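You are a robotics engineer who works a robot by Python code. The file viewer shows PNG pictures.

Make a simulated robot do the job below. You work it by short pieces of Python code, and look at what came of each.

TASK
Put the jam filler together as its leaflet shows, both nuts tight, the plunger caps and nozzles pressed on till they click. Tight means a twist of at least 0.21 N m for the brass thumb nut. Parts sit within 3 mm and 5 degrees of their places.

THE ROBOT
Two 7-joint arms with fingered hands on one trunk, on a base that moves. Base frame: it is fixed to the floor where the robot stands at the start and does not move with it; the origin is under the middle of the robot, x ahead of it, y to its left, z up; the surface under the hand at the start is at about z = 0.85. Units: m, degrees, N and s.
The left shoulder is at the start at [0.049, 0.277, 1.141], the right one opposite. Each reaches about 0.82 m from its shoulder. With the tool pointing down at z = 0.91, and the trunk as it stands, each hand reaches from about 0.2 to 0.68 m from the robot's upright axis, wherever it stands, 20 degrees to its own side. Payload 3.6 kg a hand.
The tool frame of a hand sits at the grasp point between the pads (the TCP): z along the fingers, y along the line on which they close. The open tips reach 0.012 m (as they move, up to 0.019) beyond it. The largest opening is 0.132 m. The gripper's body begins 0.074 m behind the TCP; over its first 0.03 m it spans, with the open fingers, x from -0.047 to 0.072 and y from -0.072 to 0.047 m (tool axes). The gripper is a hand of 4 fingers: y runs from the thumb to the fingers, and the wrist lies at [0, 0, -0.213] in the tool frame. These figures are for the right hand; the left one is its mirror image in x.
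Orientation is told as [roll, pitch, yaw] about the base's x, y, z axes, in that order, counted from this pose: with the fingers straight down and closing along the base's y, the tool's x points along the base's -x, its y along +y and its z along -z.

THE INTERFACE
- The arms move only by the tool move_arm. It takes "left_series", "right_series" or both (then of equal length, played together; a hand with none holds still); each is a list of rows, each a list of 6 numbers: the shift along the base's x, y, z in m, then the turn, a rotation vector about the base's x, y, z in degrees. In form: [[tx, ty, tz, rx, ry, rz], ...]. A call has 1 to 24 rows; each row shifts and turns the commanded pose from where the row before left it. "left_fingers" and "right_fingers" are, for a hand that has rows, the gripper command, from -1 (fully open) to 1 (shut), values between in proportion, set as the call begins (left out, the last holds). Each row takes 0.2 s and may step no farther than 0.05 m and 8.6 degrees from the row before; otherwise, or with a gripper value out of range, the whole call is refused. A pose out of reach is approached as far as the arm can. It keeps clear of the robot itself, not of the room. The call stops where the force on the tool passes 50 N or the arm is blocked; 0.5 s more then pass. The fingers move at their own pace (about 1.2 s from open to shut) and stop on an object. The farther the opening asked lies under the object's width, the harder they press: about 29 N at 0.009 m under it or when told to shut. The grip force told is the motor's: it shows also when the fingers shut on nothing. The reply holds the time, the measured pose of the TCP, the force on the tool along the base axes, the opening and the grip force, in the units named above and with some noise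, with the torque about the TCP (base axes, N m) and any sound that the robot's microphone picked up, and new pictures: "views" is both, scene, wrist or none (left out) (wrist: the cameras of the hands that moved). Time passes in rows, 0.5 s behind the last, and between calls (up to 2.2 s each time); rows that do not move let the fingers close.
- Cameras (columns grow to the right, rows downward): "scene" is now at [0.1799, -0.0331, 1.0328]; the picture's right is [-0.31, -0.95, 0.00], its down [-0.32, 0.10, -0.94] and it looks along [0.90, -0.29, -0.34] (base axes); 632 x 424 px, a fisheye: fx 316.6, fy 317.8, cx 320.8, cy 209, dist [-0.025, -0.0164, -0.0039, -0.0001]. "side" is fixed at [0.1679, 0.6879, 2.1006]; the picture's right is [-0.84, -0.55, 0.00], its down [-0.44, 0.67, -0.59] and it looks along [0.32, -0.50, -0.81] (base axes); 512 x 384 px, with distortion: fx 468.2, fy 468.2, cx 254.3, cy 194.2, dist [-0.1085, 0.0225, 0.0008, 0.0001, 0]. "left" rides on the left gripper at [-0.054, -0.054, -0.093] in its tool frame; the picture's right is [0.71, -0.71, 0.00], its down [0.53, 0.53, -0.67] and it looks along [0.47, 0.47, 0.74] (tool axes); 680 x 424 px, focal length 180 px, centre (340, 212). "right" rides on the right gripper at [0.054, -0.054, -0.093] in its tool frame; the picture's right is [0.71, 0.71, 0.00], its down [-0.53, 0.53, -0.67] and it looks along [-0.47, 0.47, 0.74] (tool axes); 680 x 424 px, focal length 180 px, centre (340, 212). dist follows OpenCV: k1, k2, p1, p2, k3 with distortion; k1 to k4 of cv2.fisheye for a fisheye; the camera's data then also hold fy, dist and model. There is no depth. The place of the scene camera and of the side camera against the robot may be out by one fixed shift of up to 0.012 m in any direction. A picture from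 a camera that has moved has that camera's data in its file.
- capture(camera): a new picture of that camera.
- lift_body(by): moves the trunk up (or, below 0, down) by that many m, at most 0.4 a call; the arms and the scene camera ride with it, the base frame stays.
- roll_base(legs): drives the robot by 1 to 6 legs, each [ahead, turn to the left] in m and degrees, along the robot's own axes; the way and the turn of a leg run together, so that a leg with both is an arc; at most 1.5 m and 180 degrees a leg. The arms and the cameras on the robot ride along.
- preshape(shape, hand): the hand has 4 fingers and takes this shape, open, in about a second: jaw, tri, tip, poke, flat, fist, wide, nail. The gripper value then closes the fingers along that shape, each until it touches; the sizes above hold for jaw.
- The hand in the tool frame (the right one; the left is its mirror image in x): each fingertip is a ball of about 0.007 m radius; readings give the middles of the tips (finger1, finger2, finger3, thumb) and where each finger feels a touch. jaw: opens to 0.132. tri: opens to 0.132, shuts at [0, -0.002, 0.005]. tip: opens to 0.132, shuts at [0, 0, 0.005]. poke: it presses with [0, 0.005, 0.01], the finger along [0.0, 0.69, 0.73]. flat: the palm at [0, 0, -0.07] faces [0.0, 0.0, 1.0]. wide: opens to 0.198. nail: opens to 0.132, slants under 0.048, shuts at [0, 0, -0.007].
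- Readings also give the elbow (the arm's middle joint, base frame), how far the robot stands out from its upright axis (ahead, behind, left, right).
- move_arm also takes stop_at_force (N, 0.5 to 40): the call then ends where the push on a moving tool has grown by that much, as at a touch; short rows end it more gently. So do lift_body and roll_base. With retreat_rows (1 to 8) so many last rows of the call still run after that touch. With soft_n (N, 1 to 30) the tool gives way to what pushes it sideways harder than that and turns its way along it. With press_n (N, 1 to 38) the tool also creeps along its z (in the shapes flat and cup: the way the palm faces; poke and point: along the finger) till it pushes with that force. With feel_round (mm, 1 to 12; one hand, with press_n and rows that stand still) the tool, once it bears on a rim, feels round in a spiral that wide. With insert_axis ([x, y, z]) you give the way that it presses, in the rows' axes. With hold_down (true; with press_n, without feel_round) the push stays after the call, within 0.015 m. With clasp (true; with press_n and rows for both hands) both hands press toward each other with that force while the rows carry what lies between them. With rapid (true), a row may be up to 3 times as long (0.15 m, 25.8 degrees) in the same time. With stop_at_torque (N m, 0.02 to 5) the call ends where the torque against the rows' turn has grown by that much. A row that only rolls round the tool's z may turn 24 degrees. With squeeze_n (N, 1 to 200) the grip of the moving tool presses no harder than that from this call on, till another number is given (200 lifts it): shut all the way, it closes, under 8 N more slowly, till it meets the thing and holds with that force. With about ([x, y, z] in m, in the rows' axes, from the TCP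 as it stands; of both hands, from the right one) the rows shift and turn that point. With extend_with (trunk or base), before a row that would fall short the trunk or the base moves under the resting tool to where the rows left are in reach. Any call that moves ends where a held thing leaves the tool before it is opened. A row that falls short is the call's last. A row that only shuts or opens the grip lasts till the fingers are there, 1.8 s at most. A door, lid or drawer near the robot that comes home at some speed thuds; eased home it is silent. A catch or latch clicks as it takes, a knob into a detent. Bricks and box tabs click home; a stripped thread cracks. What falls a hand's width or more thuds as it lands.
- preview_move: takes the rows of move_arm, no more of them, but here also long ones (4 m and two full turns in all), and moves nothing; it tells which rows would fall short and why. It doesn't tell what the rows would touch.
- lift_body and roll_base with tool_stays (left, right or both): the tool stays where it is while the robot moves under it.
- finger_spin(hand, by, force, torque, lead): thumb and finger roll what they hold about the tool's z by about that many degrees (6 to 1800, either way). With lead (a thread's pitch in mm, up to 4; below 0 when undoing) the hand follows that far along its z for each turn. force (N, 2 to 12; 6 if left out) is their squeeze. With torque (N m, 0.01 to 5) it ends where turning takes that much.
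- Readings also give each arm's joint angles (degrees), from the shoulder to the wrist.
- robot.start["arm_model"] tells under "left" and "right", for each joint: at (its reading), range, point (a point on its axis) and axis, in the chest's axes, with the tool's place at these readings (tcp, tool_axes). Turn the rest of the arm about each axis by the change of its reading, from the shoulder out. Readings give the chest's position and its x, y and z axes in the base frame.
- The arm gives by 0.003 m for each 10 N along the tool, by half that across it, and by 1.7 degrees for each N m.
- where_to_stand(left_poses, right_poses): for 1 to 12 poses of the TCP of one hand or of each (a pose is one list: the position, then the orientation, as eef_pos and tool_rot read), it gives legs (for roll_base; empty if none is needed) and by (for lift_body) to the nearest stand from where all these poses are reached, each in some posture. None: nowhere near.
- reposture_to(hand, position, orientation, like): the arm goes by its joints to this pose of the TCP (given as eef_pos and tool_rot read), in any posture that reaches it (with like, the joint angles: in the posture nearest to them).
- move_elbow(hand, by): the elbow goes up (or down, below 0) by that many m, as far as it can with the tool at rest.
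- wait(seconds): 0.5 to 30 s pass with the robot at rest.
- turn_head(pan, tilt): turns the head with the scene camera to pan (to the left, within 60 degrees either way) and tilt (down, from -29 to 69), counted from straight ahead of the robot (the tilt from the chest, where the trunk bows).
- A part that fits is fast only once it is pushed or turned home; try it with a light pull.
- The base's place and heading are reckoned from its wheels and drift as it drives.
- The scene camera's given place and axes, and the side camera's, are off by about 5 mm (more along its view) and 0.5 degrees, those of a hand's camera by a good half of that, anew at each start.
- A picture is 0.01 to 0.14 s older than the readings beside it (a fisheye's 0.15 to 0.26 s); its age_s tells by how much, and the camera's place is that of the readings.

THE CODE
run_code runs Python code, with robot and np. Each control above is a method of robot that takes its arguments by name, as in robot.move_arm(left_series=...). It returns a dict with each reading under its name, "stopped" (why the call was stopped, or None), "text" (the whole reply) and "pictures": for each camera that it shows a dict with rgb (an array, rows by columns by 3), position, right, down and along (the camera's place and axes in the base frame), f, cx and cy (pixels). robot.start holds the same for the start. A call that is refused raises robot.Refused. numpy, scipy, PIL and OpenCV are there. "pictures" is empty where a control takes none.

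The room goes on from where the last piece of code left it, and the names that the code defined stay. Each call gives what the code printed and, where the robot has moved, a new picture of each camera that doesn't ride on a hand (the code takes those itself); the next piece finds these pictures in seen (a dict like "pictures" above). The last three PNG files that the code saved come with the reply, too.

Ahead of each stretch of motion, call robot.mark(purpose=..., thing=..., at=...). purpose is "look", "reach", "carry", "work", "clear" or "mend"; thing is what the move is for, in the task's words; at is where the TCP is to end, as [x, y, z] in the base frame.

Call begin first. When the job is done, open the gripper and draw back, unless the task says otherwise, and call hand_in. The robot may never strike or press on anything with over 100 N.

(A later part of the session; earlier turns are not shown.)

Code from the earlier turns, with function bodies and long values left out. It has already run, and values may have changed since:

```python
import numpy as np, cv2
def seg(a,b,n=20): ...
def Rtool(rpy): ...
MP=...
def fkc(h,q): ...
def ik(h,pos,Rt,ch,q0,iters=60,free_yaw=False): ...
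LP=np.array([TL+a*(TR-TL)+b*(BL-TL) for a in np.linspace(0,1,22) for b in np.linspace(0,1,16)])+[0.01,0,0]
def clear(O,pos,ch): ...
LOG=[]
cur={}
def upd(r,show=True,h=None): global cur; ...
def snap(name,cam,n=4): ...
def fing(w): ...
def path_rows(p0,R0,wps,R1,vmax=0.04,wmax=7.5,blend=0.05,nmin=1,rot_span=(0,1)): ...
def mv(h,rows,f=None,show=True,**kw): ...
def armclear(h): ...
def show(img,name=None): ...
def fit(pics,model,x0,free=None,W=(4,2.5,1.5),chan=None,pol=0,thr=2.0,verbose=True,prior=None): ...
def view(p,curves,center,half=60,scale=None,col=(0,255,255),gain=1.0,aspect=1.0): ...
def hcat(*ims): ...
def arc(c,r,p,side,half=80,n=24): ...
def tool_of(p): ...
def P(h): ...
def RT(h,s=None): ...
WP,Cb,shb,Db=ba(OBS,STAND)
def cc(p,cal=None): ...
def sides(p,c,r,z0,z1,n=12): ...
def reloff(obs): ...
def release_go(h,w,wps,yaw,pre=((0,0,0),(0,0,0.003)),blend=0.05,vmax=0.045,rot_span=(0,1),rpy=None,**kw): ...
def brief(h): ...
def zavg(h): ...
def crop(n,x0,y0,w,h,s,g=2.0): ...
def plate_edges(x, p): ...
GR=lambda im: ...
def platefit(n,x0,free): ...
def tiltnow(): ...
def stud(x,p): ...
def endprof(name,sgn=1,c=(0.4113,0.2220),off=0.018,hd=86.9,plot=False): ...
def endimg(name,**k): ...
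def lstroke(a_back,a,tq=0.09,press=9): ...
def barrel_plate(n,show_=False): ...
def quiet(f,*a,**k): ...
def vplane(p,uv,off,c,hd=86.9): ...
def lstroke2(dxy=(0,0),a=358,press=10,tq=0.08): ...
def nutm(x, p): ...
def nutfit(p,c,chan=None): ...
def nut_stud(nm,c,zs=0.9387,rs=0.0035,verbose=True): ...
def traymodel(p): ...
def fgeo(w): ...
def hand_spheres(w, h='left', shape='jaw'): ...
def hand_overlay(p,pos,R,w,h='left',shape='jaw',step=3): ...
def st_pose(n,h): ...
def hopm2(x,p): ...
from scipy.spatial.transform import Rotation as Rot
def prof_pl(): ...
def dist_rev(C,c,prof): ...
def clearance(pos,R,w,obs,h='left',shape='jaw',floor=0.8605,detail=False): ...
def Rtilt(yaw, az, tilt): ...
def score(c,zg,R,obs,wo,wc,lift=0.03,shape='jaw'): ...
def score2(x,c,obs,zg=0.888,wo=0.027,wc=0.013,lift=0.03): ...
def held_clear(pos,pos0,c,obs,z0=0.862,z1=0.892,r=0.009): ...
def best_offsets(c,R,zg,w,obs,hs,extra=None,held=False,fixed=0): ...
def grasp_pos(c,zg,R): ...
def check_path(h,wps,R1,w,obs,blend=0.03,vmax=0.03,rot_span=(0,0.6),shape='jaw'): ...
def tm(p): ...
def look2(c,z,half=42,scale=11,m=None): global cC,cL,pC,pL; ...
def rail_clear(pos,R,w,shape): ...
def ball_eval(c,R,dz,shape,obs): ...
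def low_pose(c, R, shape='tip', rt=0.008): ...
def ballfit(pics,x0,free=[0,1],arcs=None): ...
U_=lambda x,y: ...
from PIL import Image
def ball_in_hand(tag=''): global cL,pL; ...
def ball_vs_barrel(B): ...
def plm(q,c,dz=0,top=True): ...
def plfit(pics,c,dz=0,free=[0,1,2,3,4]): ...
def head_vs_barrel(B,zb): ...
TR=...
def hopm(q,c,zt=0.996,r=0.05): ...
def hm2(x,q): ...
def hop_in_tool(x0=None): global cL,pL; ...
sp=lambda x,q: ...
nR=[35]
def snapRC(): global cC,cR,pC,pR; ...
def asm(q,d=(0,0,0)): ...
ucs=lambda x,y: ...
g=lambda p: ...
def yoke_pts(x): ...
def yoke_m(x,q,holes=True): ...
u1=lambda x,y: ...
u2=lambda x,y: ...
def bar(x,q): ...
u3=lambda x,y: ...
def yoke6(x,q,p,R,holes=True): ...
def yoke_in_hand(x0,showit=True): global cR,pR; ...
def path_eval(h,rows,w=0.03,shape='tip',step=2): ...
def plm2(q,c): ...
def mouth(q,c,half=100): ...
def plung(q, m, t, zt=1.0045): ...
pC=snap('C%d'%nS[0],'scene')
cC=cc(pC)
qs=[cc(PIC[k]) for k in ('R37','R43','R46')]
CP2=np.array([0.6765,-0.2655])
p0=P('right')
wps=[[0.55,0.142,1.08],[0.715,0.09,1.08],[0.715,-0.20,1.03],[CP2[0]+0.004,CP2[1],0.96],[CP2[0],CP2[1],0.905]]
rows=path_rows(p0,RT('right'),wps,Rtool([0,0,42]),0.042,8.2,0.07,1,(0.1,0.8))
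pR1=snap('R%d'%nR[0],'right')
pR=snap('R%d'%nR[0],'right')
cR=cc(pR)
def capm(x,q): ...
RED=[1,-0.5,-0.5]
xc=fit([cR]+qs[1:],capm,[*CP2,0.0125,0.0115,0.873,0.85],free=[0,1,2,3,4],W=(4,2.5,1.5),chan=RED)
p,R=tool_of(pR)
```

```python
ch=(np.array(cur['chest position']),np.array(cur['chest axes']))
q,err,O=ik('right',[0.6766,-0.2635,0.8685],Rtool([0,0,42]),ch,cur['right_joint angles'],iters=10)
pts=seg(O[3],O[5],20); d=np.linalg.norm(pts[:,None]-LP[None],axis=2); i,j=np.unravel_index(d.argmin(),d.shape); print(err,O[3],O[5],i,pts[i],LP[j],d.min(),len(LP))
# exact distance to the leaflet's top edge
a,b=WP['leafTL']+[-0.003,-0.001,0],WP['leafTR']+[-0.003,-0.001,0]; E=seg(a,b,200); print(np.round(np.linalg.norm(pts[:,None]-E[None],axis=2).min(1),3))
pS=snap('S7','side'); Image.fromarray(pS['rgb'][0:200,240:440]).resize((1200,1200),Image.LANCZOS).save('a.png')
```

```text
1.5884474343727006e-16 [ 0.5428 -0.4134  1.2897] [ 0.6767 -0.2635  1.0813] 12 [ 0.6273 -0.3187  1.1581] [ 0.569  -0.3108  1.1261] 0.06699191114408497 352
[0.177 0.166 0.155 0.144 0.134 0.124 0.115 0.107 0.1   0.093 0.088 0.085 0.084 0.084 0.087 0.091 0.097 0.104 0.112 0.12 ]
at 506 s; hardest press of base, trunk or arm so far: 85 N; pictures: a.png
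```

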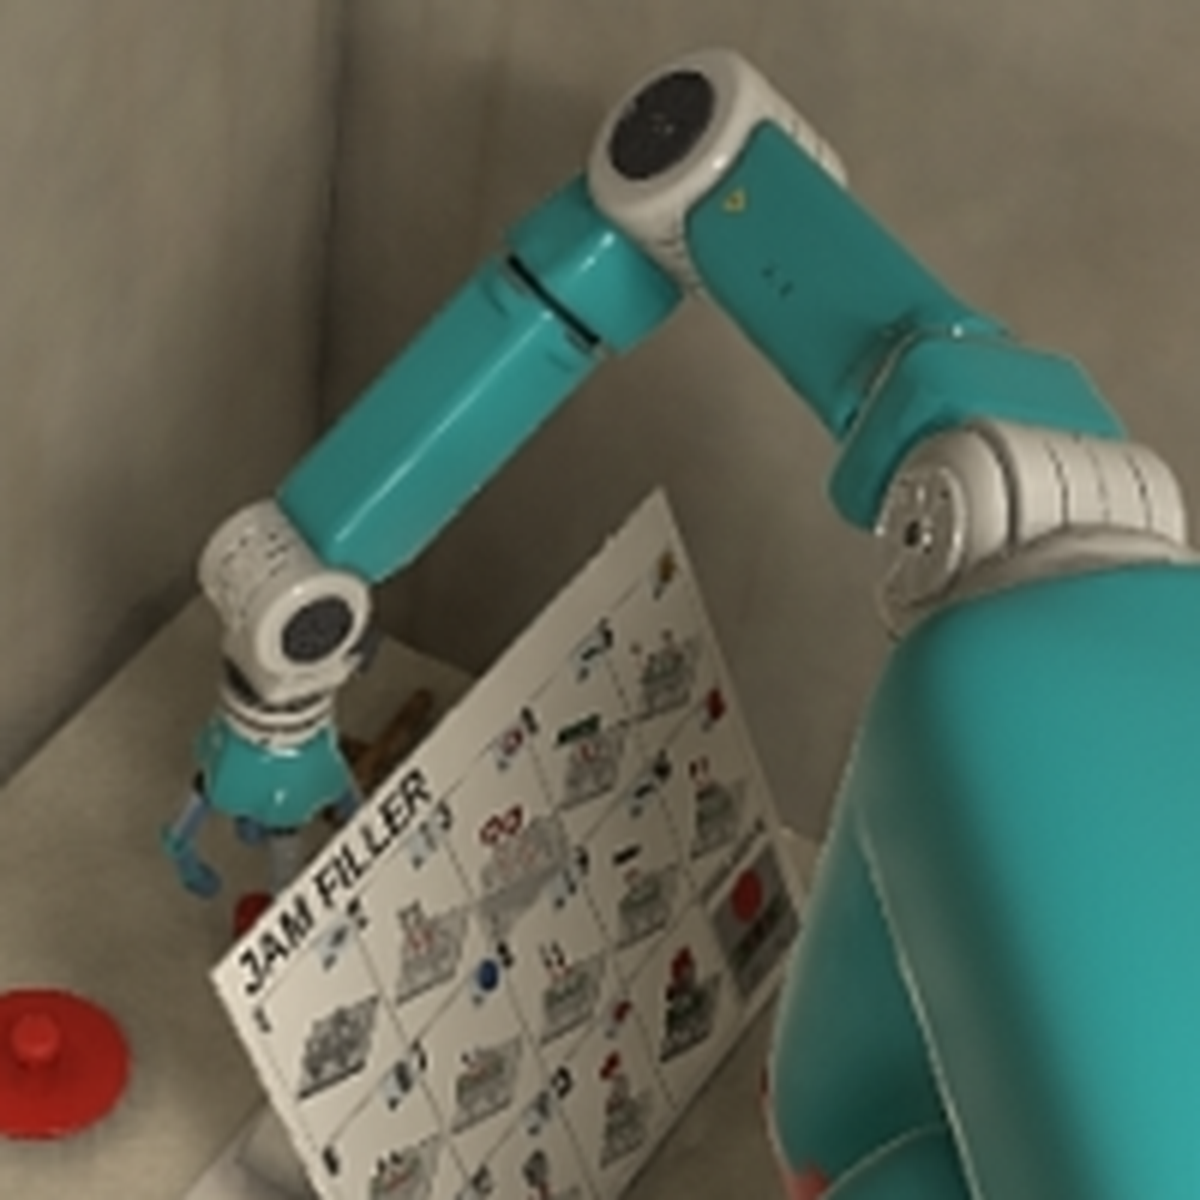

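```python
mv('right',[[0.0008,0.001,-0.016],[0.0004,0.0004,-0.014],[0,0,-0.007]],show=False); brief('right'); print(armclear('right'))
mv('right',[[0,0,0]]*4,f=1.0,show=False,squeeze_n=20); brief('right'); print(cur['right_fingertips'],cur['right_grip_force'])
zgC=zavg('right'); print(zgC)
nR[0]+=1; pR=snap('R%d'%nR[0],'right'); cR=cc(pR)
show(view(cR,[],P('right'),half=60,scale=7,gain=1.8))
```

```text
t 507.1 stop None pos [0.6763, -0.2652, 0.8683] rot [-0.2, -0.1, 42.2] F [0.9, 0.0, 0.7] M [0.0, -0.01, 0.0] w 0.0495 elbow [0.5424, -0.4128, 1.2915] q7 -75.3 touch None None
[0.018 0.315 0.205]
t 509.2 stop None pos [0.6765, -0.2649, 0.8683] rot [-0.3, -0.1, 42.2] F [-0.5, 0.0, 0.3] M [0.01, 0.0, 0.0] w 0.0223 elbow [0.5424, -0.4128, 1.2915] q7 -75.3 touch [[0.0143, 0.0003, 0.0034], [-0.0004, 0.0141, 0.0042], [-0.0132, 0.0006, 0.0034], [-0.0001, -0.0116, 0.0041]] None
[[0.017, 0.0003, 0.0036], [-0.0004, 0.0185, 0.0043], [-0.0173, -0.0004, 0.0037], [0.0006, -0.0159, 0.005]] 13.9
0.8685253071653951
view origin 274 140 scale 7
at 509 s; hardest press of base, trunk or arm so far: 85 N; pictures: scene, side, v205.png
```

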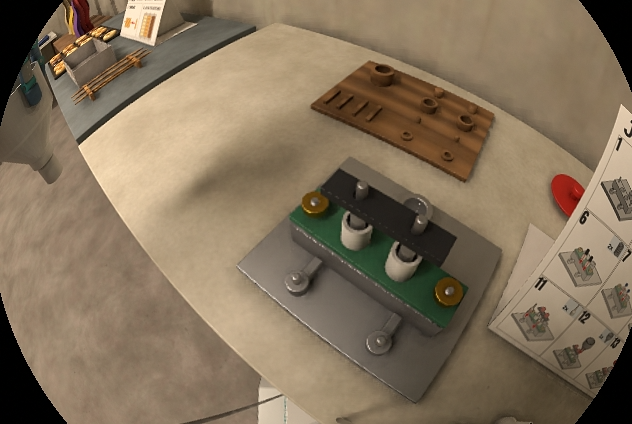

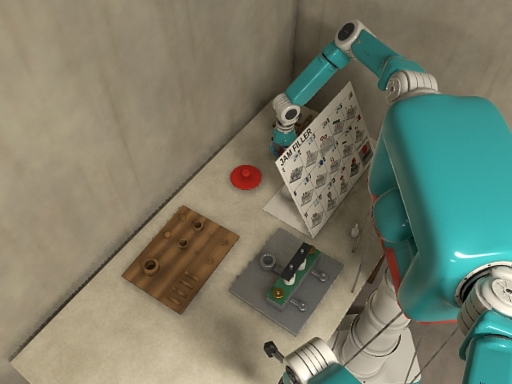

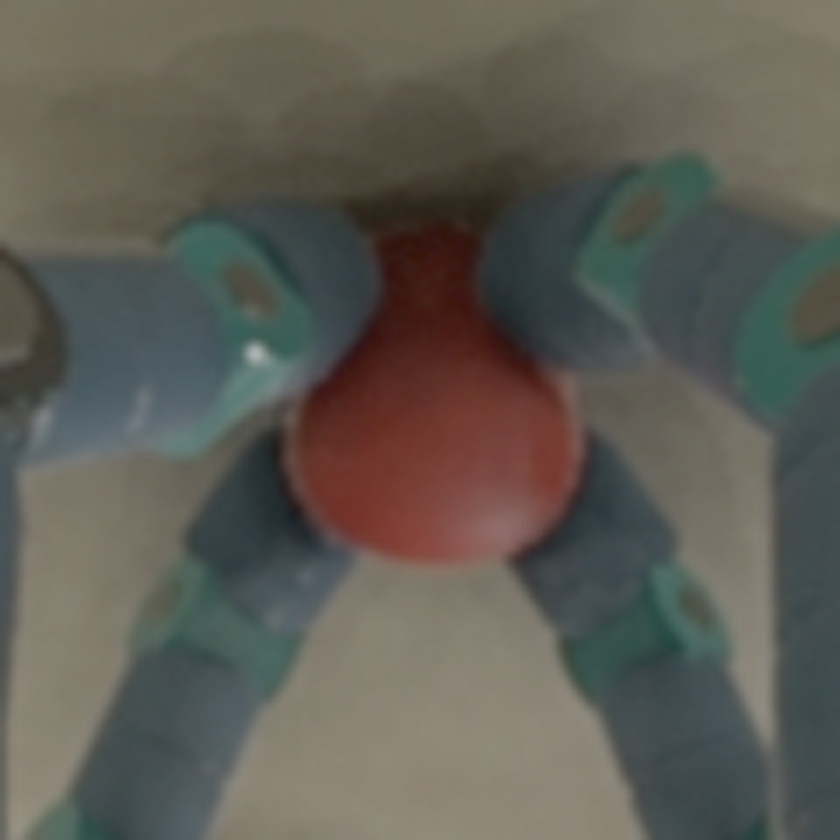

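```python
p0=P('right'); tgt=np.array([0.4025,0.168,1.049])
robot.mark(purpose='carry',thing='first plunger cap',at=[tgt[0],tgt[1],1.01])
wps=[[p0[0]+0.004,p0[1],0.95],[0.715,-0.18,1.05],[0.705,0.10,1.085],[0.50,0.165,1.075],tgt]
rows=path_rows(p0,RT('right'),wps,Rtool([0,0,42]),0.042,8.2,0.07,1,(0.1,0.8)); print(len(rows))
mv('right',rows,show=False); brief('right'); print(armclear('right'),cur['right_grip_force'])
snapRC()
show(hcat(view(cR,[],[0.4025,0.168,1.015],half=55,scale=8,gain=1.8),view(cC,[],[0.4025,0.168,1.015],half=55,scale=8,gain=1.8)))
```

```text
21
t 513.9 stop None pos [0.4022, 0.1658, 1.0497] rot [0.0, -0.2, 42.2] F [-0.5, -0.5, 0.0] M [0.01, 0.02, -0.03] w 0.0222 elbow [0.572, -0.0661, 1.2391] q7 -0.4 touch [[0.0131, -0.0005, 0.0031], [0.0001, 0.0143, 0.0044], [-0.0129, 0.0002, 0.0029], [0.0004, -0.0122, 0.0038]] None
[0.065 0.085 0.42 ] 14.2
view origin 280 120 scale 8
view origin 309 123 scale 8
at 514 s; hardest press of base, trunk or arm so far: 85 N; pictures: scene, side, v206.png
```

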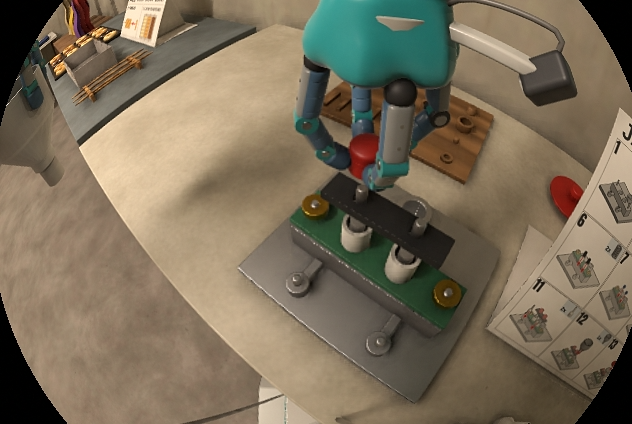

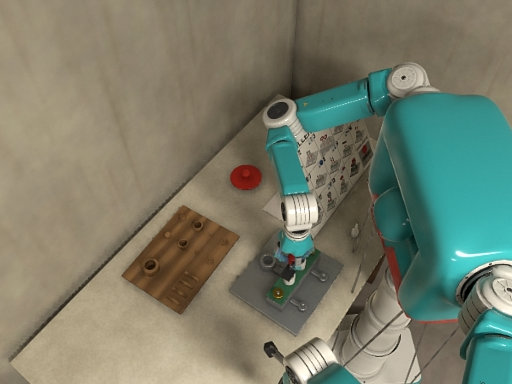

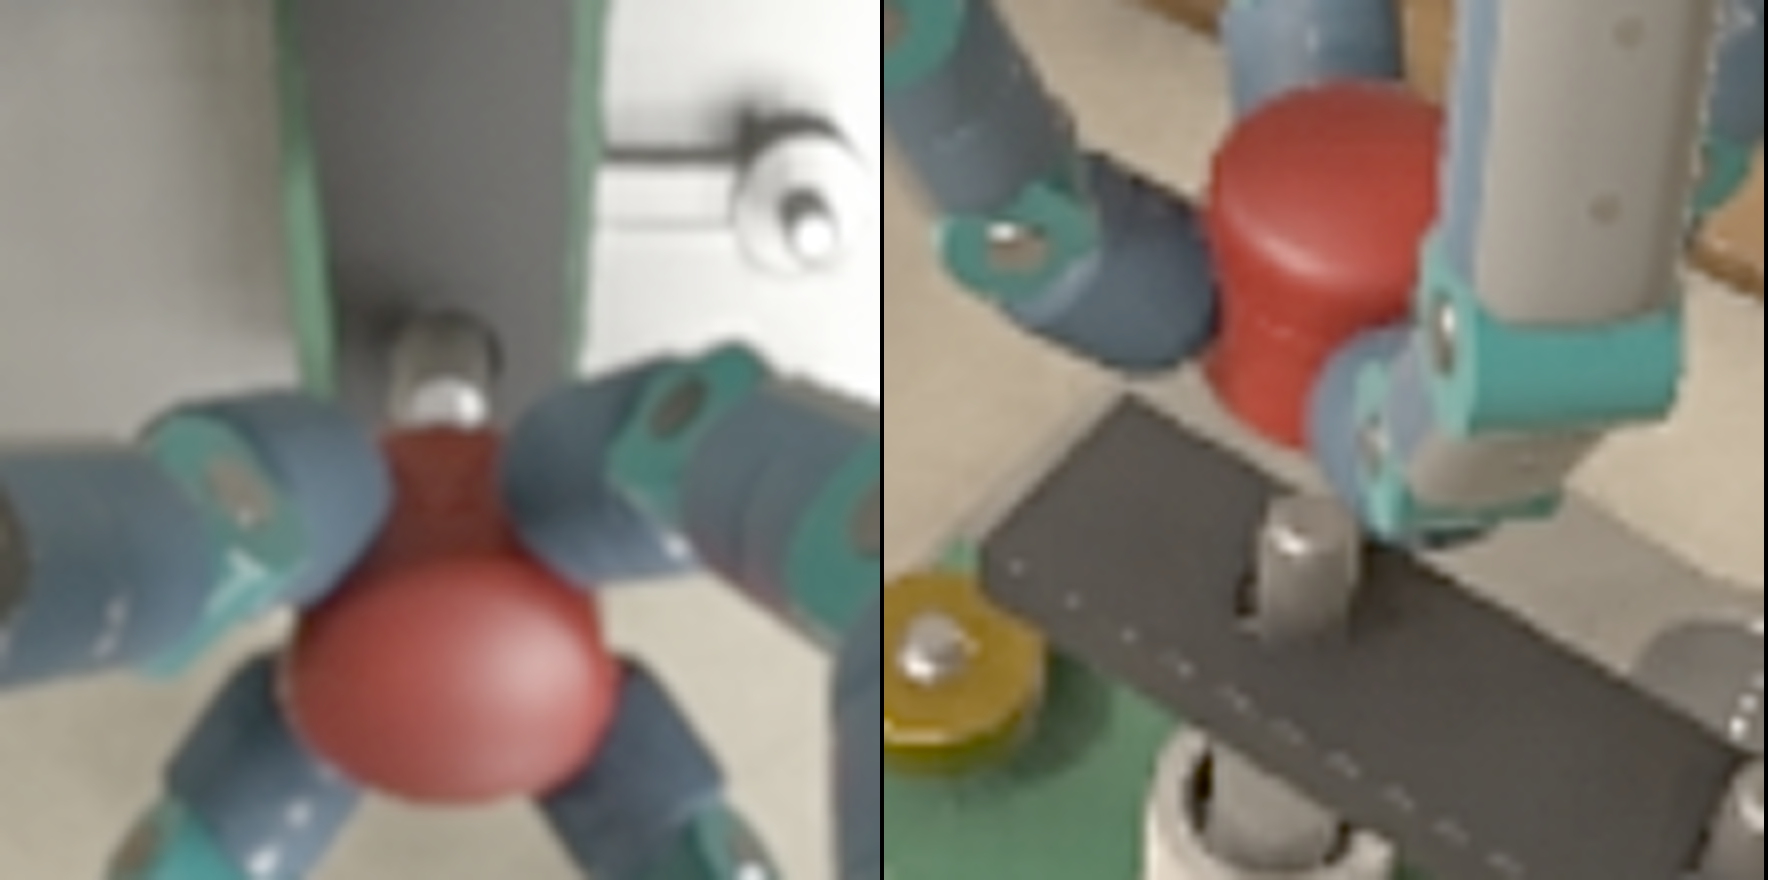

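```python
def cap_vs_pin(c0,zb,ztop=1.005):
    obs=[]; vs=[]; p=tool_of(pR)[0]
    for q,o in ((cR,np.array([0,0])),(cC,np.array([-0.001,-0.0012]))):
        pm=lambda x,q: sides(q,x[:2],0.0046,ztop-0.013,ztop-0.002,8)+([arc([x[0],x[1],ztop-0.0008],0.0043,q,-1,70,10)] if q['cam']=='scene' else [arc([x[0],x[1],ztop-0.0008],0.0040,q,1,60,10)])
        m=fit([q],pm,np.array(c0)+o,verbose=False,W=(4,2.5,1.5))
        if q['cam']=='scene': hm=lambda x,q:[arc([x[0],x[1],zb],0.013,q,1,80,24),arc([x[0],x[1],zb+0.0215],0.0125,q,-1,80,24)]+sides(q,x[:2],0.013,zb+0.002,zb+0.019,8)
        else: hm=lambda x,q:[arc([x[0],x[1],zb],0.013,q,1,18,8),arc([x[0],x[1],zb+0.0215],0.0125,q,-1,100,36)]
        h=fit([q],hm,p[:2]+o,verbose=False,W=(4,2.5,1.5),chan=RED)
        print(q['cam'],'pin',m,'cap',h,'d',m-h)
        obs.append((q,np.r_[m,ztop],np.r_[h,zb+0.01])); vs.append(view(q,pm(m,q)+hm(h,q),[*m,zb-0.003],half=44,scale=10,gain=1.8))
    show(hcat(*vs)); return reloff(obs)
o=cap_vs_pin([0.4028,0.168],zavg('right')-(zgC-0.85))
```

```text
right pin [0.4037 0.1697] cap [0.4018 0.1698] d [ 0.0019 -0.0001]
view origin 290 142 scale 10
scene pin [0.4017 0.168 ] cap [0.4013 0.1684] d [ 0.0004 -0.0004]
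view origin 320 124 scale 10
held - target [-0.0018 -0.0006  0.0371] res [0.00032, 0.00033]
at 514 s; hardest press of base, trunk or arm so far: 85 N; pictures: v207.png
```

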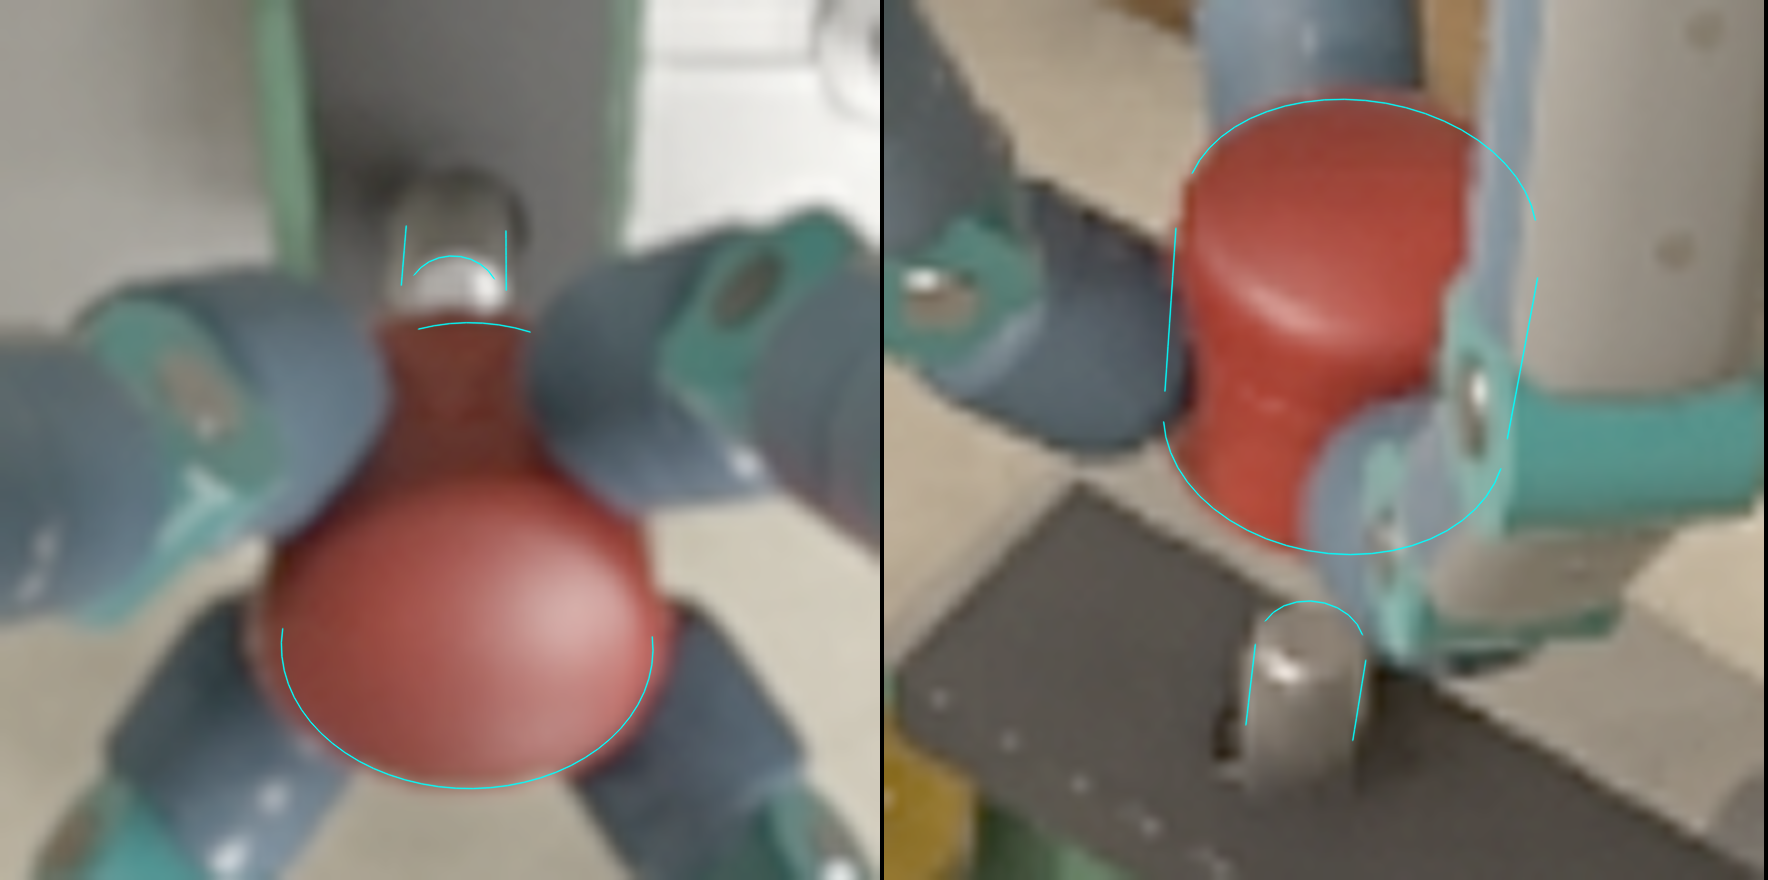

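```python
p,R=tool_of(pR); print(p,cur['right_eef_pos'],p+R@np.r_[np.mean(cur['right_touch'],0)[:2],0])
zb=p[2]-(zgC-0.85)
h=fit([cR],lambda x,q:[arc([x[0],x[1],x[3]],x[2],q,-1,110,40)],[p[0],p[1]+0.001,0.0138,zb+0.0205],free=[0,1,2],W=(4,2.5,1.5),chan=RED)
def capS(x,q): return [arc([x[0],x[1],zb+0.0215],x[2]-0.0005,q,-1,90,30),arc([x[0],x[1],zb],x[3],q,1,85,24)]
h2=fit([cC],capS,[p[0]-0.001,p[1],0.0138,0.013],free=[0,1,2,3],W=(3,2,1.2),chan=RED)
show(hcat(view(cR,[arc([h[0],h[1],h[3]],h[2],cR,-1,110,40)],p,half=36,scale=12,gain=1.8),view(cC,capS(h2,cC),[p[0],p[1],zb+0.008],half=36,scale=12,gain=1.8)))
```

```text
[0.403  0.1667 1.0488] [0.4022, 0.1658, 1.0497] [0.4025 0.1669 1.0488]
fit [0.4022 0.1697 0.0141 1.0508] n 40 mad 0.12
fit [0.4016 0.1668 0.0147 0.0135] n 45 mad 0.22
view origin 298 164 scale 12
view origin 332 122 scale 12
at 514 s; hardest press of base, trunk or arm so far: 85 N; pictures: v208.png
```

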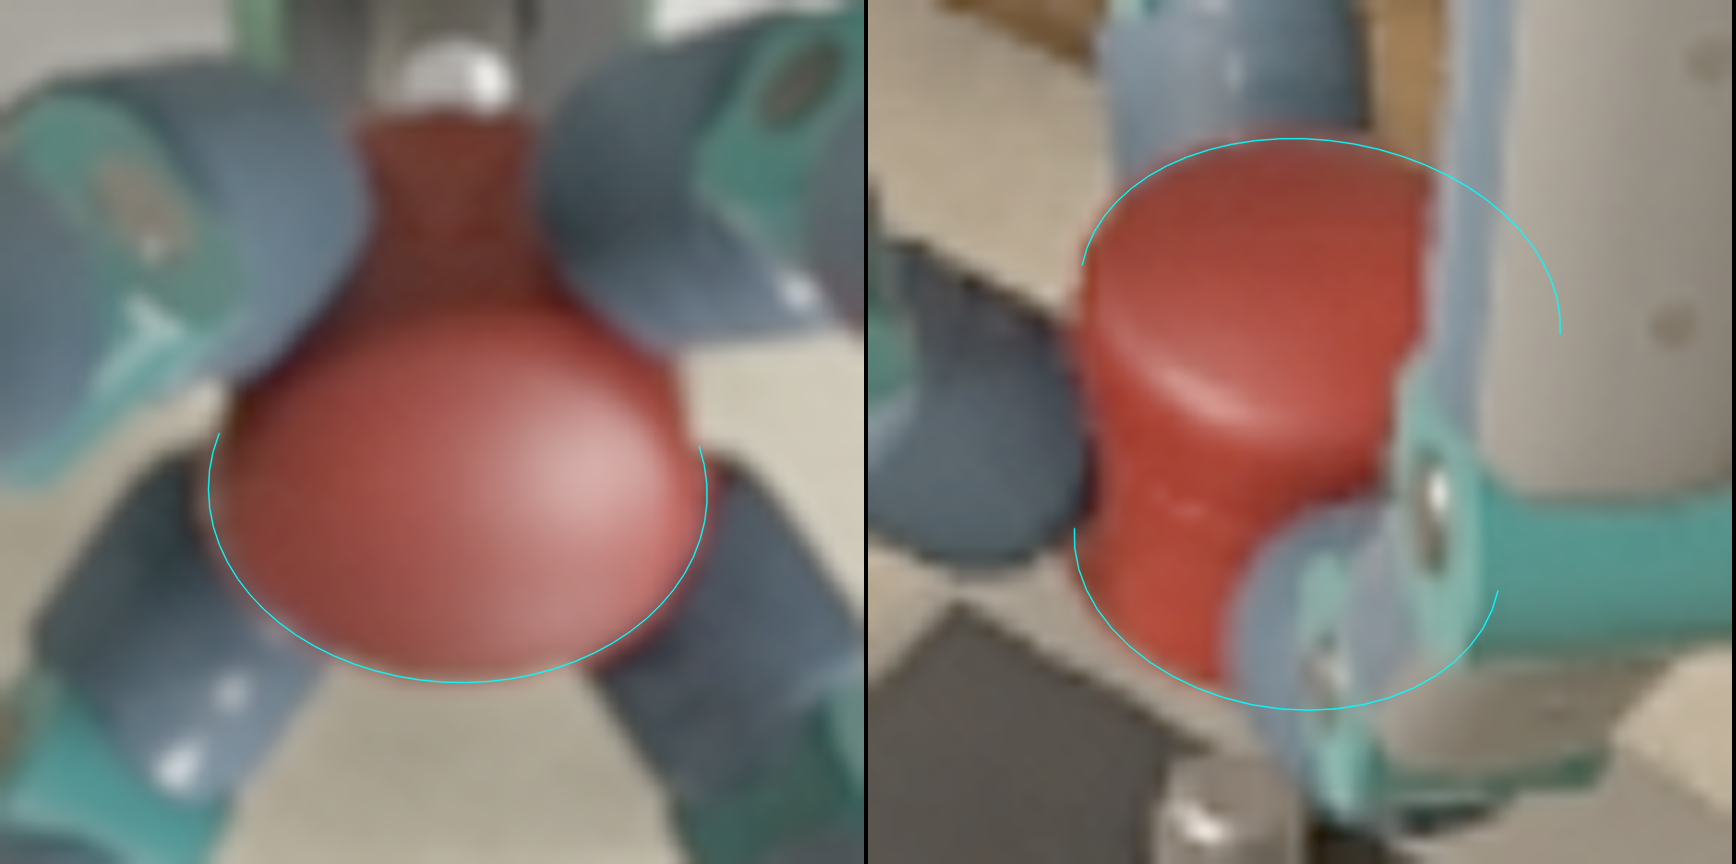

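```python
mv('right',[[0.0008,0.0009,-0.012],[0.0003,0.0004,-0.009]],show=False)
mv('right',[[0,0,-0.002]]*12,show=False,stop_at_force=3); brief('right'); print(zavg('right'),'cap bottom',zavg('right')-(zgC-0.85),armclear('right'))
snapRC()
show(hcat(view(cR,[],[0.4025,0.168,1.0],half=55,scale=8,gain=1.8),view(cC,[],[0.4025,0.168,1.0],half=55,scale=8,gain=1.8)))
```

```text
t 517.6 stop stopped in row 12 (right hand): the force on the tool changed by as much as was asked; the commanded pose now lies on the row's line, as far along as the tool got pos [0.4035, 0.1679, 1.007] rot [0.1, -0.1, 42.2] F [0.3, 0.2, -1.2] M [0.02, 0.03, -0.01] w 0.0222 elbow [0.5662, -0.0722, 1.2225] q7 -3.0 touch [[0.0126, -0.0002, 0.004], [0.0007, 0.0132, 0.0035], [-0.0133, -0.0003, 0.0037], [0.0002, -0.0116, 0.004]] None
1.0080260372750158 cap bottom 0.9895007301096207 [0.049 0.093 0.419]
view origin 281 136 scale 8
view origin 307 135 scale 8
at 518 s; hardest press of base, trunk or arm so far: 85 N; pictures: scene, side, v209.png
```

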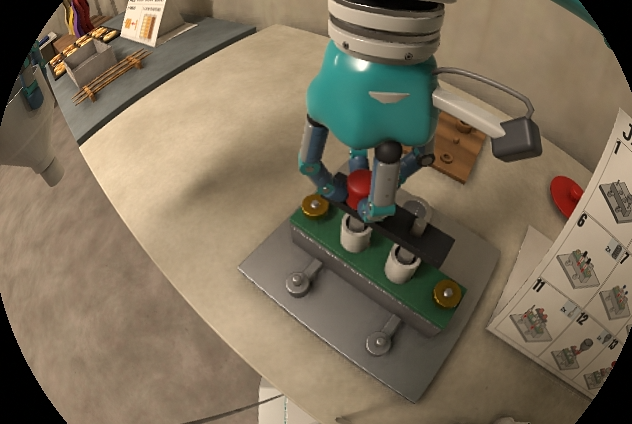

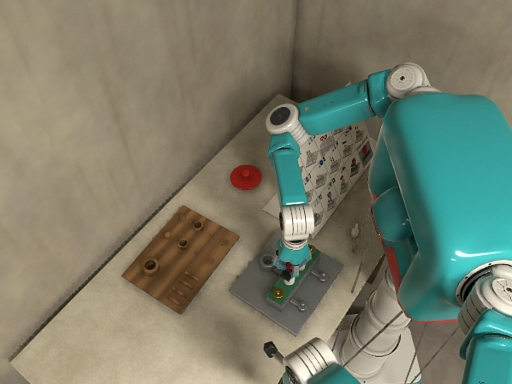

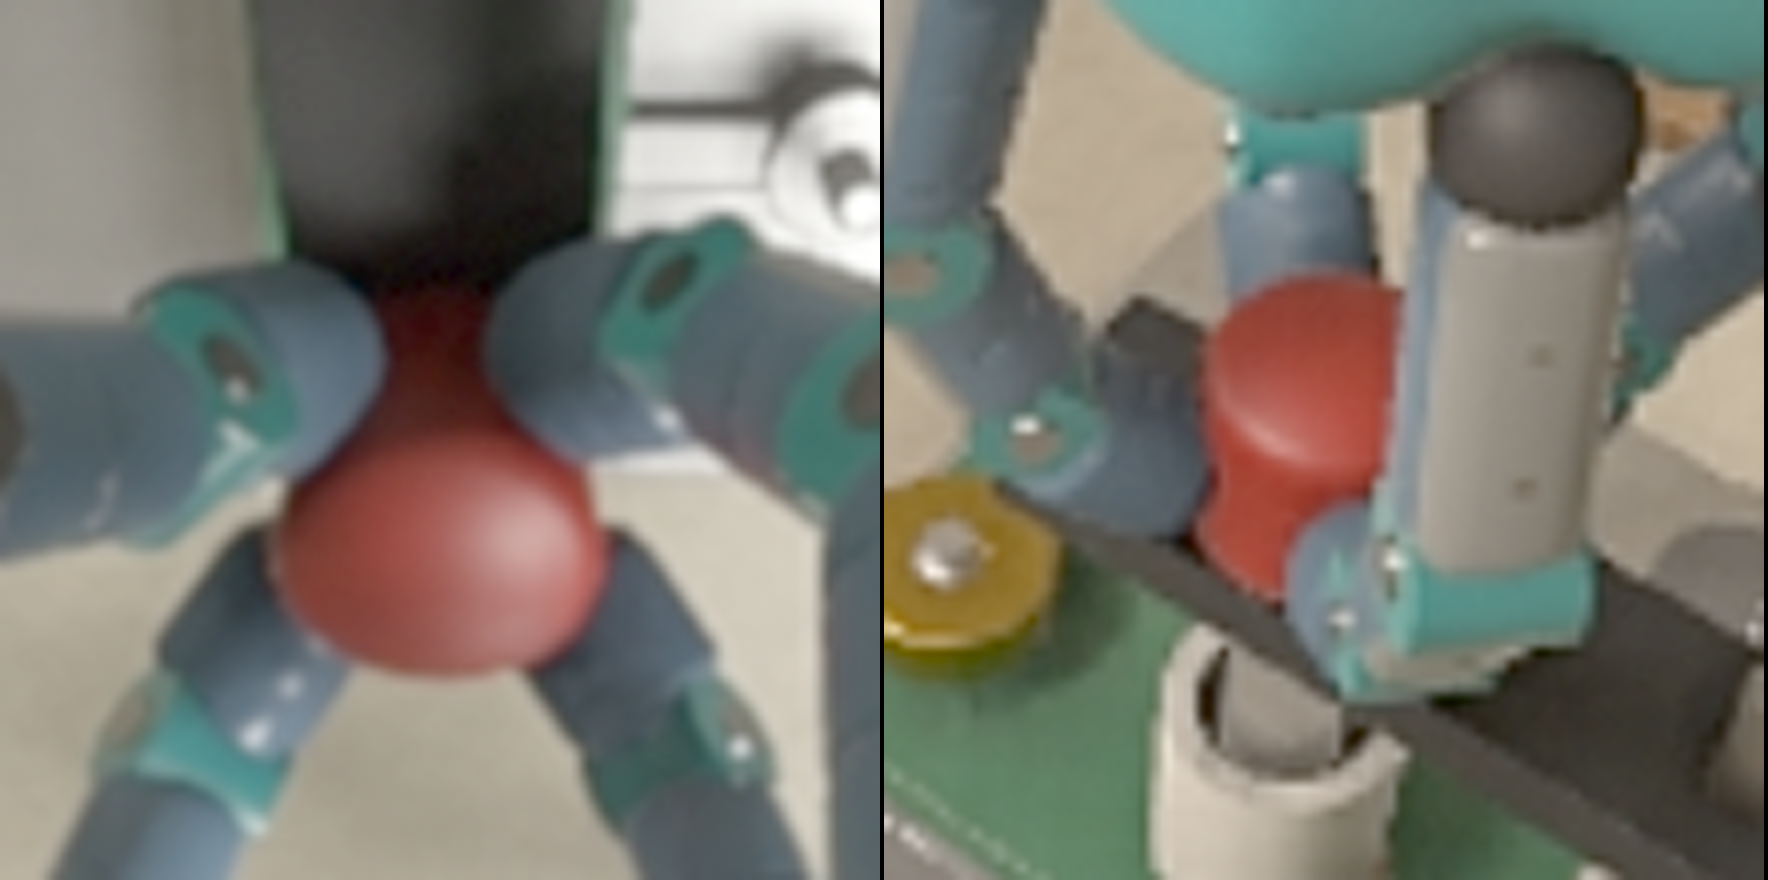

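```python
def snd():
    return [l for l in cur['text'].split('\n') if any(w in l.lower() for w in ('sound','click','heard','micro','thud','crack','felt','sank','went'))]
print(snd()); print([k for k in cur.keys()]); print(cur['text'][-400:])
print([(l['clock'],[s for s in l['text'].split('\n') if 'sound' in s.lower() or 'click' in s.lower()]) for l in LOG if 'sound' in l['text'].lower() or 'click' in l['text'].lower()])
```

```text
['heard: snap']
['stopped', 'text', 'clock', 'left_eef_pos', 'left_tool_rot', 'left_ft_force', 'left_moment', 'left_gripper_width', 'left_grip_force', 'left_shape', 'left_fingertips', 'left_touch', 'left_joint angles', 'left_elbow', 'right_eef_pos', 'right_tool_rot', 'right_ft_force', 'right_moment', 'right_gripper_width', 'right_grip_force', 'right_shape', 'right_fingertips', 'right_touch', 'right_joint angles', 'right_elbow', "right joints allow a turn about the tool's z of", 'trunk travel left (down, up)', 'robot x, y, heading', 'stands out', 'chest position', 'chest axes', 'head pan, tilt', 'heard', 'hardest press of base, trunk or arm so far', 'stops so far', 'stopped in row 12 (right hand)', 'pictures']
2]
chest position: [0.127, 0.0034, 1.3611]
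chest axes: [[0.8055, 0.5926, -0.0013], [-0.5926, 0.8055, -0.0001], [0.001, 0.0009, 1.0]]
head pan, tilt: [0.0, 54.9]
heard: snap
hardest press of base, trunk or arm so far: 85 N
stops so far: 3
stopped in row 12 (right hand): the force on the tool changed by as much as was asked; the commanded pose now lies on the row's line, as far along as the tool got
[]
at 518 s; hardest press of base, trunk or arm so far: 85 N; pictures: none, as the robot has not moved
```

```python
robot.mark(purpose='work',thing='first plunger cap',at=P('right').tolist())
pC0=pC; zc0=zavg('right')
mv('right',[[0,0,-0.001]]*4,show=False,stop_at_force=7); brief('right'); print(snd(),zavg('right')-zc0)
zc1=zavg('right')
mv('right',[[0,0,(zc0-zc1+0.004)/3]]*3+[[0,0,0]]*2,show=False,stop_at_force=12); brief('right'); print(snd(),zavg('right')-zc0)
snapRC()
show(hcat(view(cc(pC0),[],[0.4025,0.150,0.98],half=55,scale=8,gain=1.8),view(cC,[],[0.4025,0.150,0.98],half=55,scale=8,gain=1.8)))
```

```text
t 519.1 stop stopped in row 4 (right hand): the force on the tool changed by as much as was asked; the commanded pose now lies on the row's line, as far along as the tool got pos [0.4041, 0.1694, 1.0076] rot [0.0, -0.1, 42.2] F [1.0, -0.3, 2.7] M [-0.06, 0.03, -0.05] w 0.0228 elbow [0.5657, -0.0715, 1.2179] q7 -3.1 touch [[0.0129, 0.0002, 0.0037], [-0.0002, 0.0141, 0.0043], [-0.0128, 0.0003, 0.0042], [0.0, -0.0114, 0.0043]] None
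[] 0.00020995019753677902
t 520.6 stop None pos [0.4037, 0.1675, 1.0109] rot [0.1, -0.1, 42.2] F [-1.0, 0.6, -2.1] M [-0.02, 0.0, 0.01] w 0.0227 elbow [0.5652, -0.0733, 1.2206] q7 -2.9 touch [[0.0133, 0.0002, 0.005], [-0.0001, 0.0144, 0.0035], [-0.0129, -0.0003, 0.0029], [0.0002, -0.0116, 0.0044]] None
[] 0.0029412413754210665
view origin 322 159 scale 8
view origin 322 159 scale 8
at 521 s; hardest press of base, trunk or arm so far: 85 N; pictures: scene, side, v210.png
```

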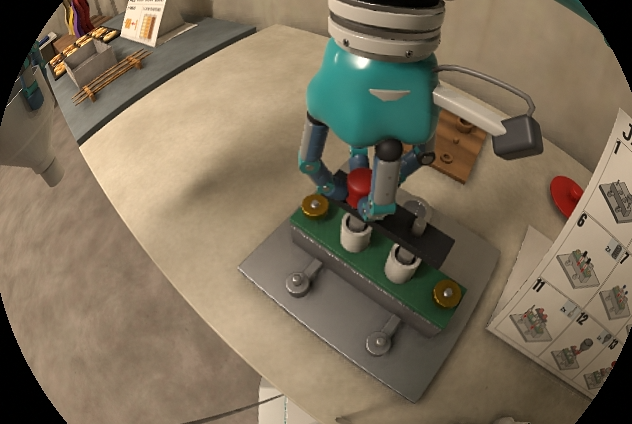

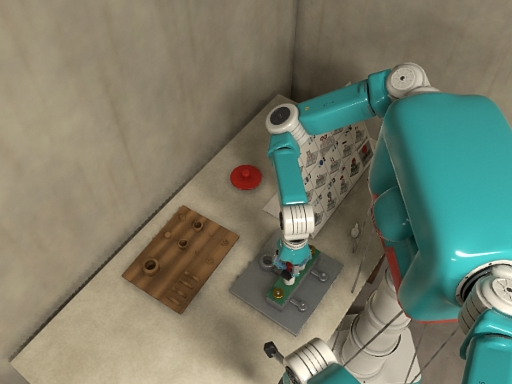

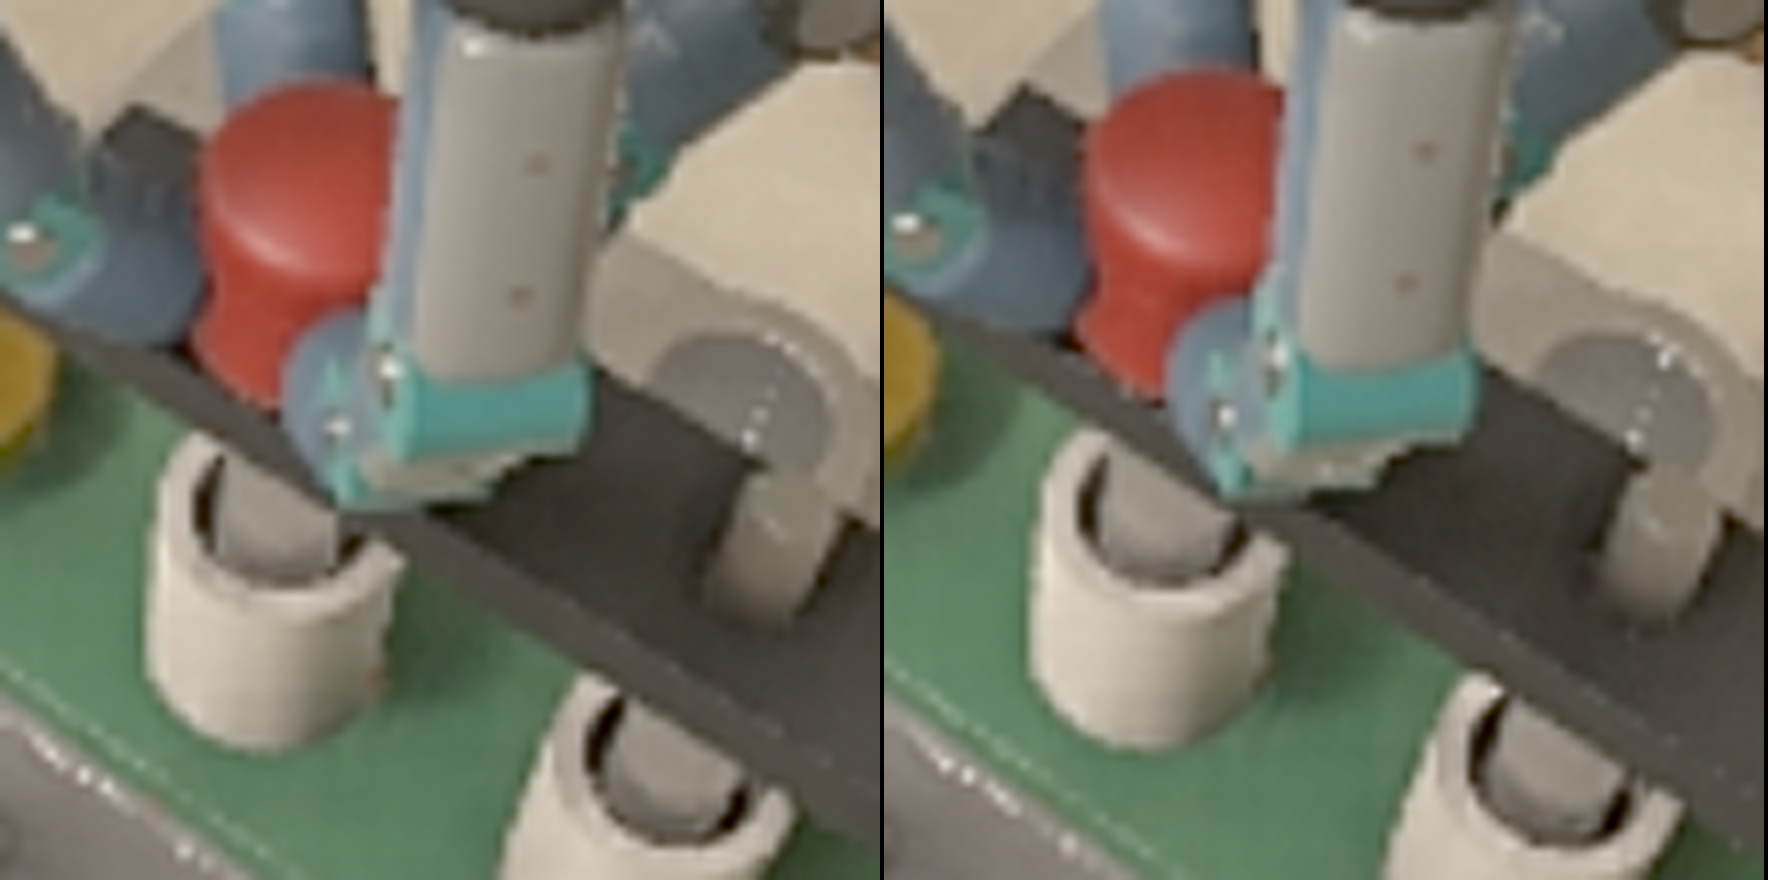

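```python
mv('right',[[0,0,-0.0015]]*2,show=False,stop_at_force=3)
robot.mark(purpose='clear',thing='first plunger cap',at=[0.403,0.165,1.05])
release_go('right',0.048,[[None,None,1.05]],42,pre=((0,0,0),(0,0,0),(0,0,0.005)),vmax=0.025,show=False); brief('right')
print(MP['right'][3])
CH=lambda:(np.array(cur['chest position']),np.array(cur['chest axes']))
def swivel_scan(h,pos,Rt,ch,q0):
    # walk along the self-motion in both directions
    C=np.array(ch[1]).T; q,err,O=ik(h,pos,Rt,ch,q0); rg=MP[h][3]; out=[]
    p=C.T@(np.asarray(pos)-ch[0]); Rg=C.T@Rt
    for sg in (1,-1):
        qq=q.copy(); prev=None; loc=[]
        for k in range(40):
            t,R,O,Z=fkc(h,qq); J=np.vstack([np.cross(Z,t-O).T,0.3*Z.T]); n=np.linalg.svd(J)[2][-1]
            if prev is None: n=n*sg*np.sign(n[0]+1e-9)
            elif n@prev<0: n=-n
            prev=n; qq=qq+n*8
            for _ in range(3):
                t,R,O,Z=fkc(h,qq); e=np.r_[p-t,0.3*Rot.from_matrix(Rg@R.T).as_rotvec()]; J=np.vstack([np.cross(Z,t-O).T,0.3*Z.T]); qq=qq+np.degrees(np.linalg.pinv(J)@e)
            if (qq[:6]<rg[:6,0]).any() or (qq[:6]>rg[:6,1]).any(): break
            O=fkc(h,qq)[2]@C.T+ch[0]; loc.append((qq.copy(),O))
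        out=(loc[::-1] if sg==1 else out+loc)
    return out
for nm in ('cap1','noz1','noz2','pinR','pinL'):
    pos=np.array(TR[nm])+[-0.004,0,0]; print(nm)
    for q,O in swivel_scan('right',pos,Rtool([0,0,42]),CH(),cur['right_joint angles'])[::4]: print('  ',q.round(0),O[3].round(2),np.round(clear(O,pos,CH()),3))
```

```text
t 523.9 stop None pos [0.4045, 0.1682, 1.0505] rot [0.0, -0.1, 41.6] F [0.4, -0.5, -0.3] M [-0.03, 0.02, -0.02] w 0.0489 elbow [0.5737, -0.0679, 1.2399] q7 -0.5 touch None None
[[ -66.  170.]
 [ -23.  147.]
 [-147.  147.]
 [   2.  144.]
 [-164.  164.]
 [-115.  115.]
 [-172.  172.]]
cap1
   [  28.   55. -144.  132.  -21.  -74.   37.] [ 0.54 -0.34  1.19] [0.02  0.119 0.279]
   [  14.   66. -125.  133.  -21.  -68.   20.] [ 0.51 -0.41  1.22] [0.057 0.119 0.21 ]
   [  -4.   72. -104.  133.  -18.  -64.    6.] [ 0.46 -0.46  1.24] [0.098 0.119 0.163]
   [-27.  72. -76. 133. -14. -59. -11.] [ 0.4  -0.5   1.26] [0.11  0.119 0.125]
   [-44.  66. -55. 133.  -9. -56. -26.] [ 0.34 -0.51  1.27] [0.11  0.119 0.106]
   [-57.  56. -37. 132.  -3. -55. -45.] [ 0.26 -0.52  1.28] [0.11  0.119 0.102]
noz1
   [  70.   16. -145.  131.   18.  -62.   66.] [ 0.56 -0.04  1.25] [0.066 0.023 0.421]
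   [  59.   30. -133.  132.   20.  -69.   44.] [ 0.59 -0.13  1.22] [0.03  0.039 0.419]
   [  43.   41. -118.  132.   20.  -76.   25.] [ 0.57 -0.22  1.18] [0.009 0.048 0.398]
   [  26.   47. -100.  133.   18.  -82.    7.] [ 0.53 -0.3   1.16] [-0.001  0.053  0.323]
   [  3.  46. -76. 133.  13. -88. -15.] [ 0.45 -0.36  1.13] [0.048 0.053 0.257]
   [-13.  39. -59. 132.   8. -91. -33.] [ 0.37 -0.39  1.11] [0.076 0.053 0.229]
   [-28.  27. -44. 131.   1. -93. -53.] [ 0.27 -0.39  1.1 ] [0.076 0.053 0.232]
   [-39.  12. -32. 131.  -8. -91. -74.] [ 0.18 -0.35  1.11] [0.076 0.052 0.269]
   [-48.  -6. -23. 130. -15. -87. -96.] [ 0.1  -0.28  1.13] [0.076 0.02  0.339]
noz2
   [  31.   73. -145.  128.  -29.  -56.   35.] [ 0.55 -0.39  1.27] [0.059 0.182 0.229]
   [  16.   81. -124.  129.  -24.  -50.   20.] [ 0.52 -0.44  1.29] [0.059 0.182 0.182]
   [  -2.   85. -101.  130.  -19.  -47.    8.] [ 0.48 -0.47  1.31] [0.059 0.182 0.152]
   [-25.  84. -74. 130. -11. -44.  -7.] [ 0.44 -0.5   1.32] [0.059 0.182 0.124]
   [-42.  80. -52. 129.  -3. -43. -21.] [ 0.39 -0.51  1.32] [0.059 0.182 0.106]
   [-56.  72. -34. 128.   6. -43. -39.] [ 0.34 -0.53  1.32] [0.059 0.182 0.093]
   [-64.  59. -19. 128.  15. -46. -61.] [ 0.26 -0.53  1.31] [0.059 0.182 0.093]
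pinR
   [ 117.  -23. -146.  109.   17.  -11.  115.] [0.36 0.12 1.41] [0.131 0.014 0.424]
   [ 113.  -18. -144.  109.   37.  -14.   91.] [0.38 0.11 1.4 ] [0.131 0.027 0.424]
   [ 107.  -11. -140.  110.   53.  -22.   67.] [0.43 0.1  1.39] [0.131 0.046 0.424]
   [  95.    1. -131.  110.   60.  -36.   47.] [0.5  0.06 1.36] [0.131 0.064 0.424]
   [  80.   12. -119.  111.   58.  -54.   33.] [0.55 0.01 1.3 ] [0.12  0.067 0.423]
   [  64.   19. -105.  111.   53.  -71.   20.] [ 0.56 -0.06  1.23] [0.056 0.067 0.42 ]
   [ 42.  21. -85. 111.  42. -89.   3.] [ 0.53 -0.13  1.14] [0.007 0.067 0.416]
   [  26.   17.  -71.  111.   30. -100.  -13.] [ 0.46 -0.17  1.09] [0.03  0.059 0.412]
   [  11.   10.  -58.  111.   15. -107.  -31.] [ 0.39 -0.19  1.06] [0.079 0.055 0.409]
   [  -2.   -1.  -47.  110.   -2. -109.  -49.] [ 0.3  -0.19  1.05] [0.131 0.049 0.406]
   [ -14.  -13.  -39.  110.  -19. -106.  -68.] [ 0.22 -0.17  1.07] [0.131 0.04  0.404]
pinL
   [ 114.  -23. -145.   85.  147.  -13.  -18.] [0.36 0.11 1.39] [0.214 0.037 0.424]
   [ 109.  -18. -140.   86.  123.  -18.    1.] [0.39 0.11 1.39] [0.214 0.051 0.424]
   [ 101.   -9. -131.   86.  100.  -29.   12.] [0.44 0.09 1.37] [0.214 0.073 0.424]
   [  87.   -0. -118.   87.   83.  -46.   13.] [0.49 0.06 1.32] [0.181 0.093 0.423]
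   [  72.    6. -103.   87.   69.  -63.    8.] [0.52 0.02 1.26] [0.107 0.105 0.422]
   [ 53.   7. -83.  87.  51. -83.  -4.] [ 0.5  -0.04  1.17] [0.049 0.101 0.418]
   [ 38.   3. -68.  87.  35. -95. -16.] [ 0.45 -0.07  1.12] [0.06  0.074 0.415]
   [  24.   -5.  -55.   86.   17. -102.  -31.] [ 0.39 -0.08  1.09] [0.098 0.061 0.412]
   [  13.  -15.  -43.   86.   -2. -104.  -48.] [ 0.31 -0.08  1.08] [0.154 0.056 0.41 ]
at 524 s; hardest press of base, trunk or arm so far: 85 N; pictures: scene, side
```

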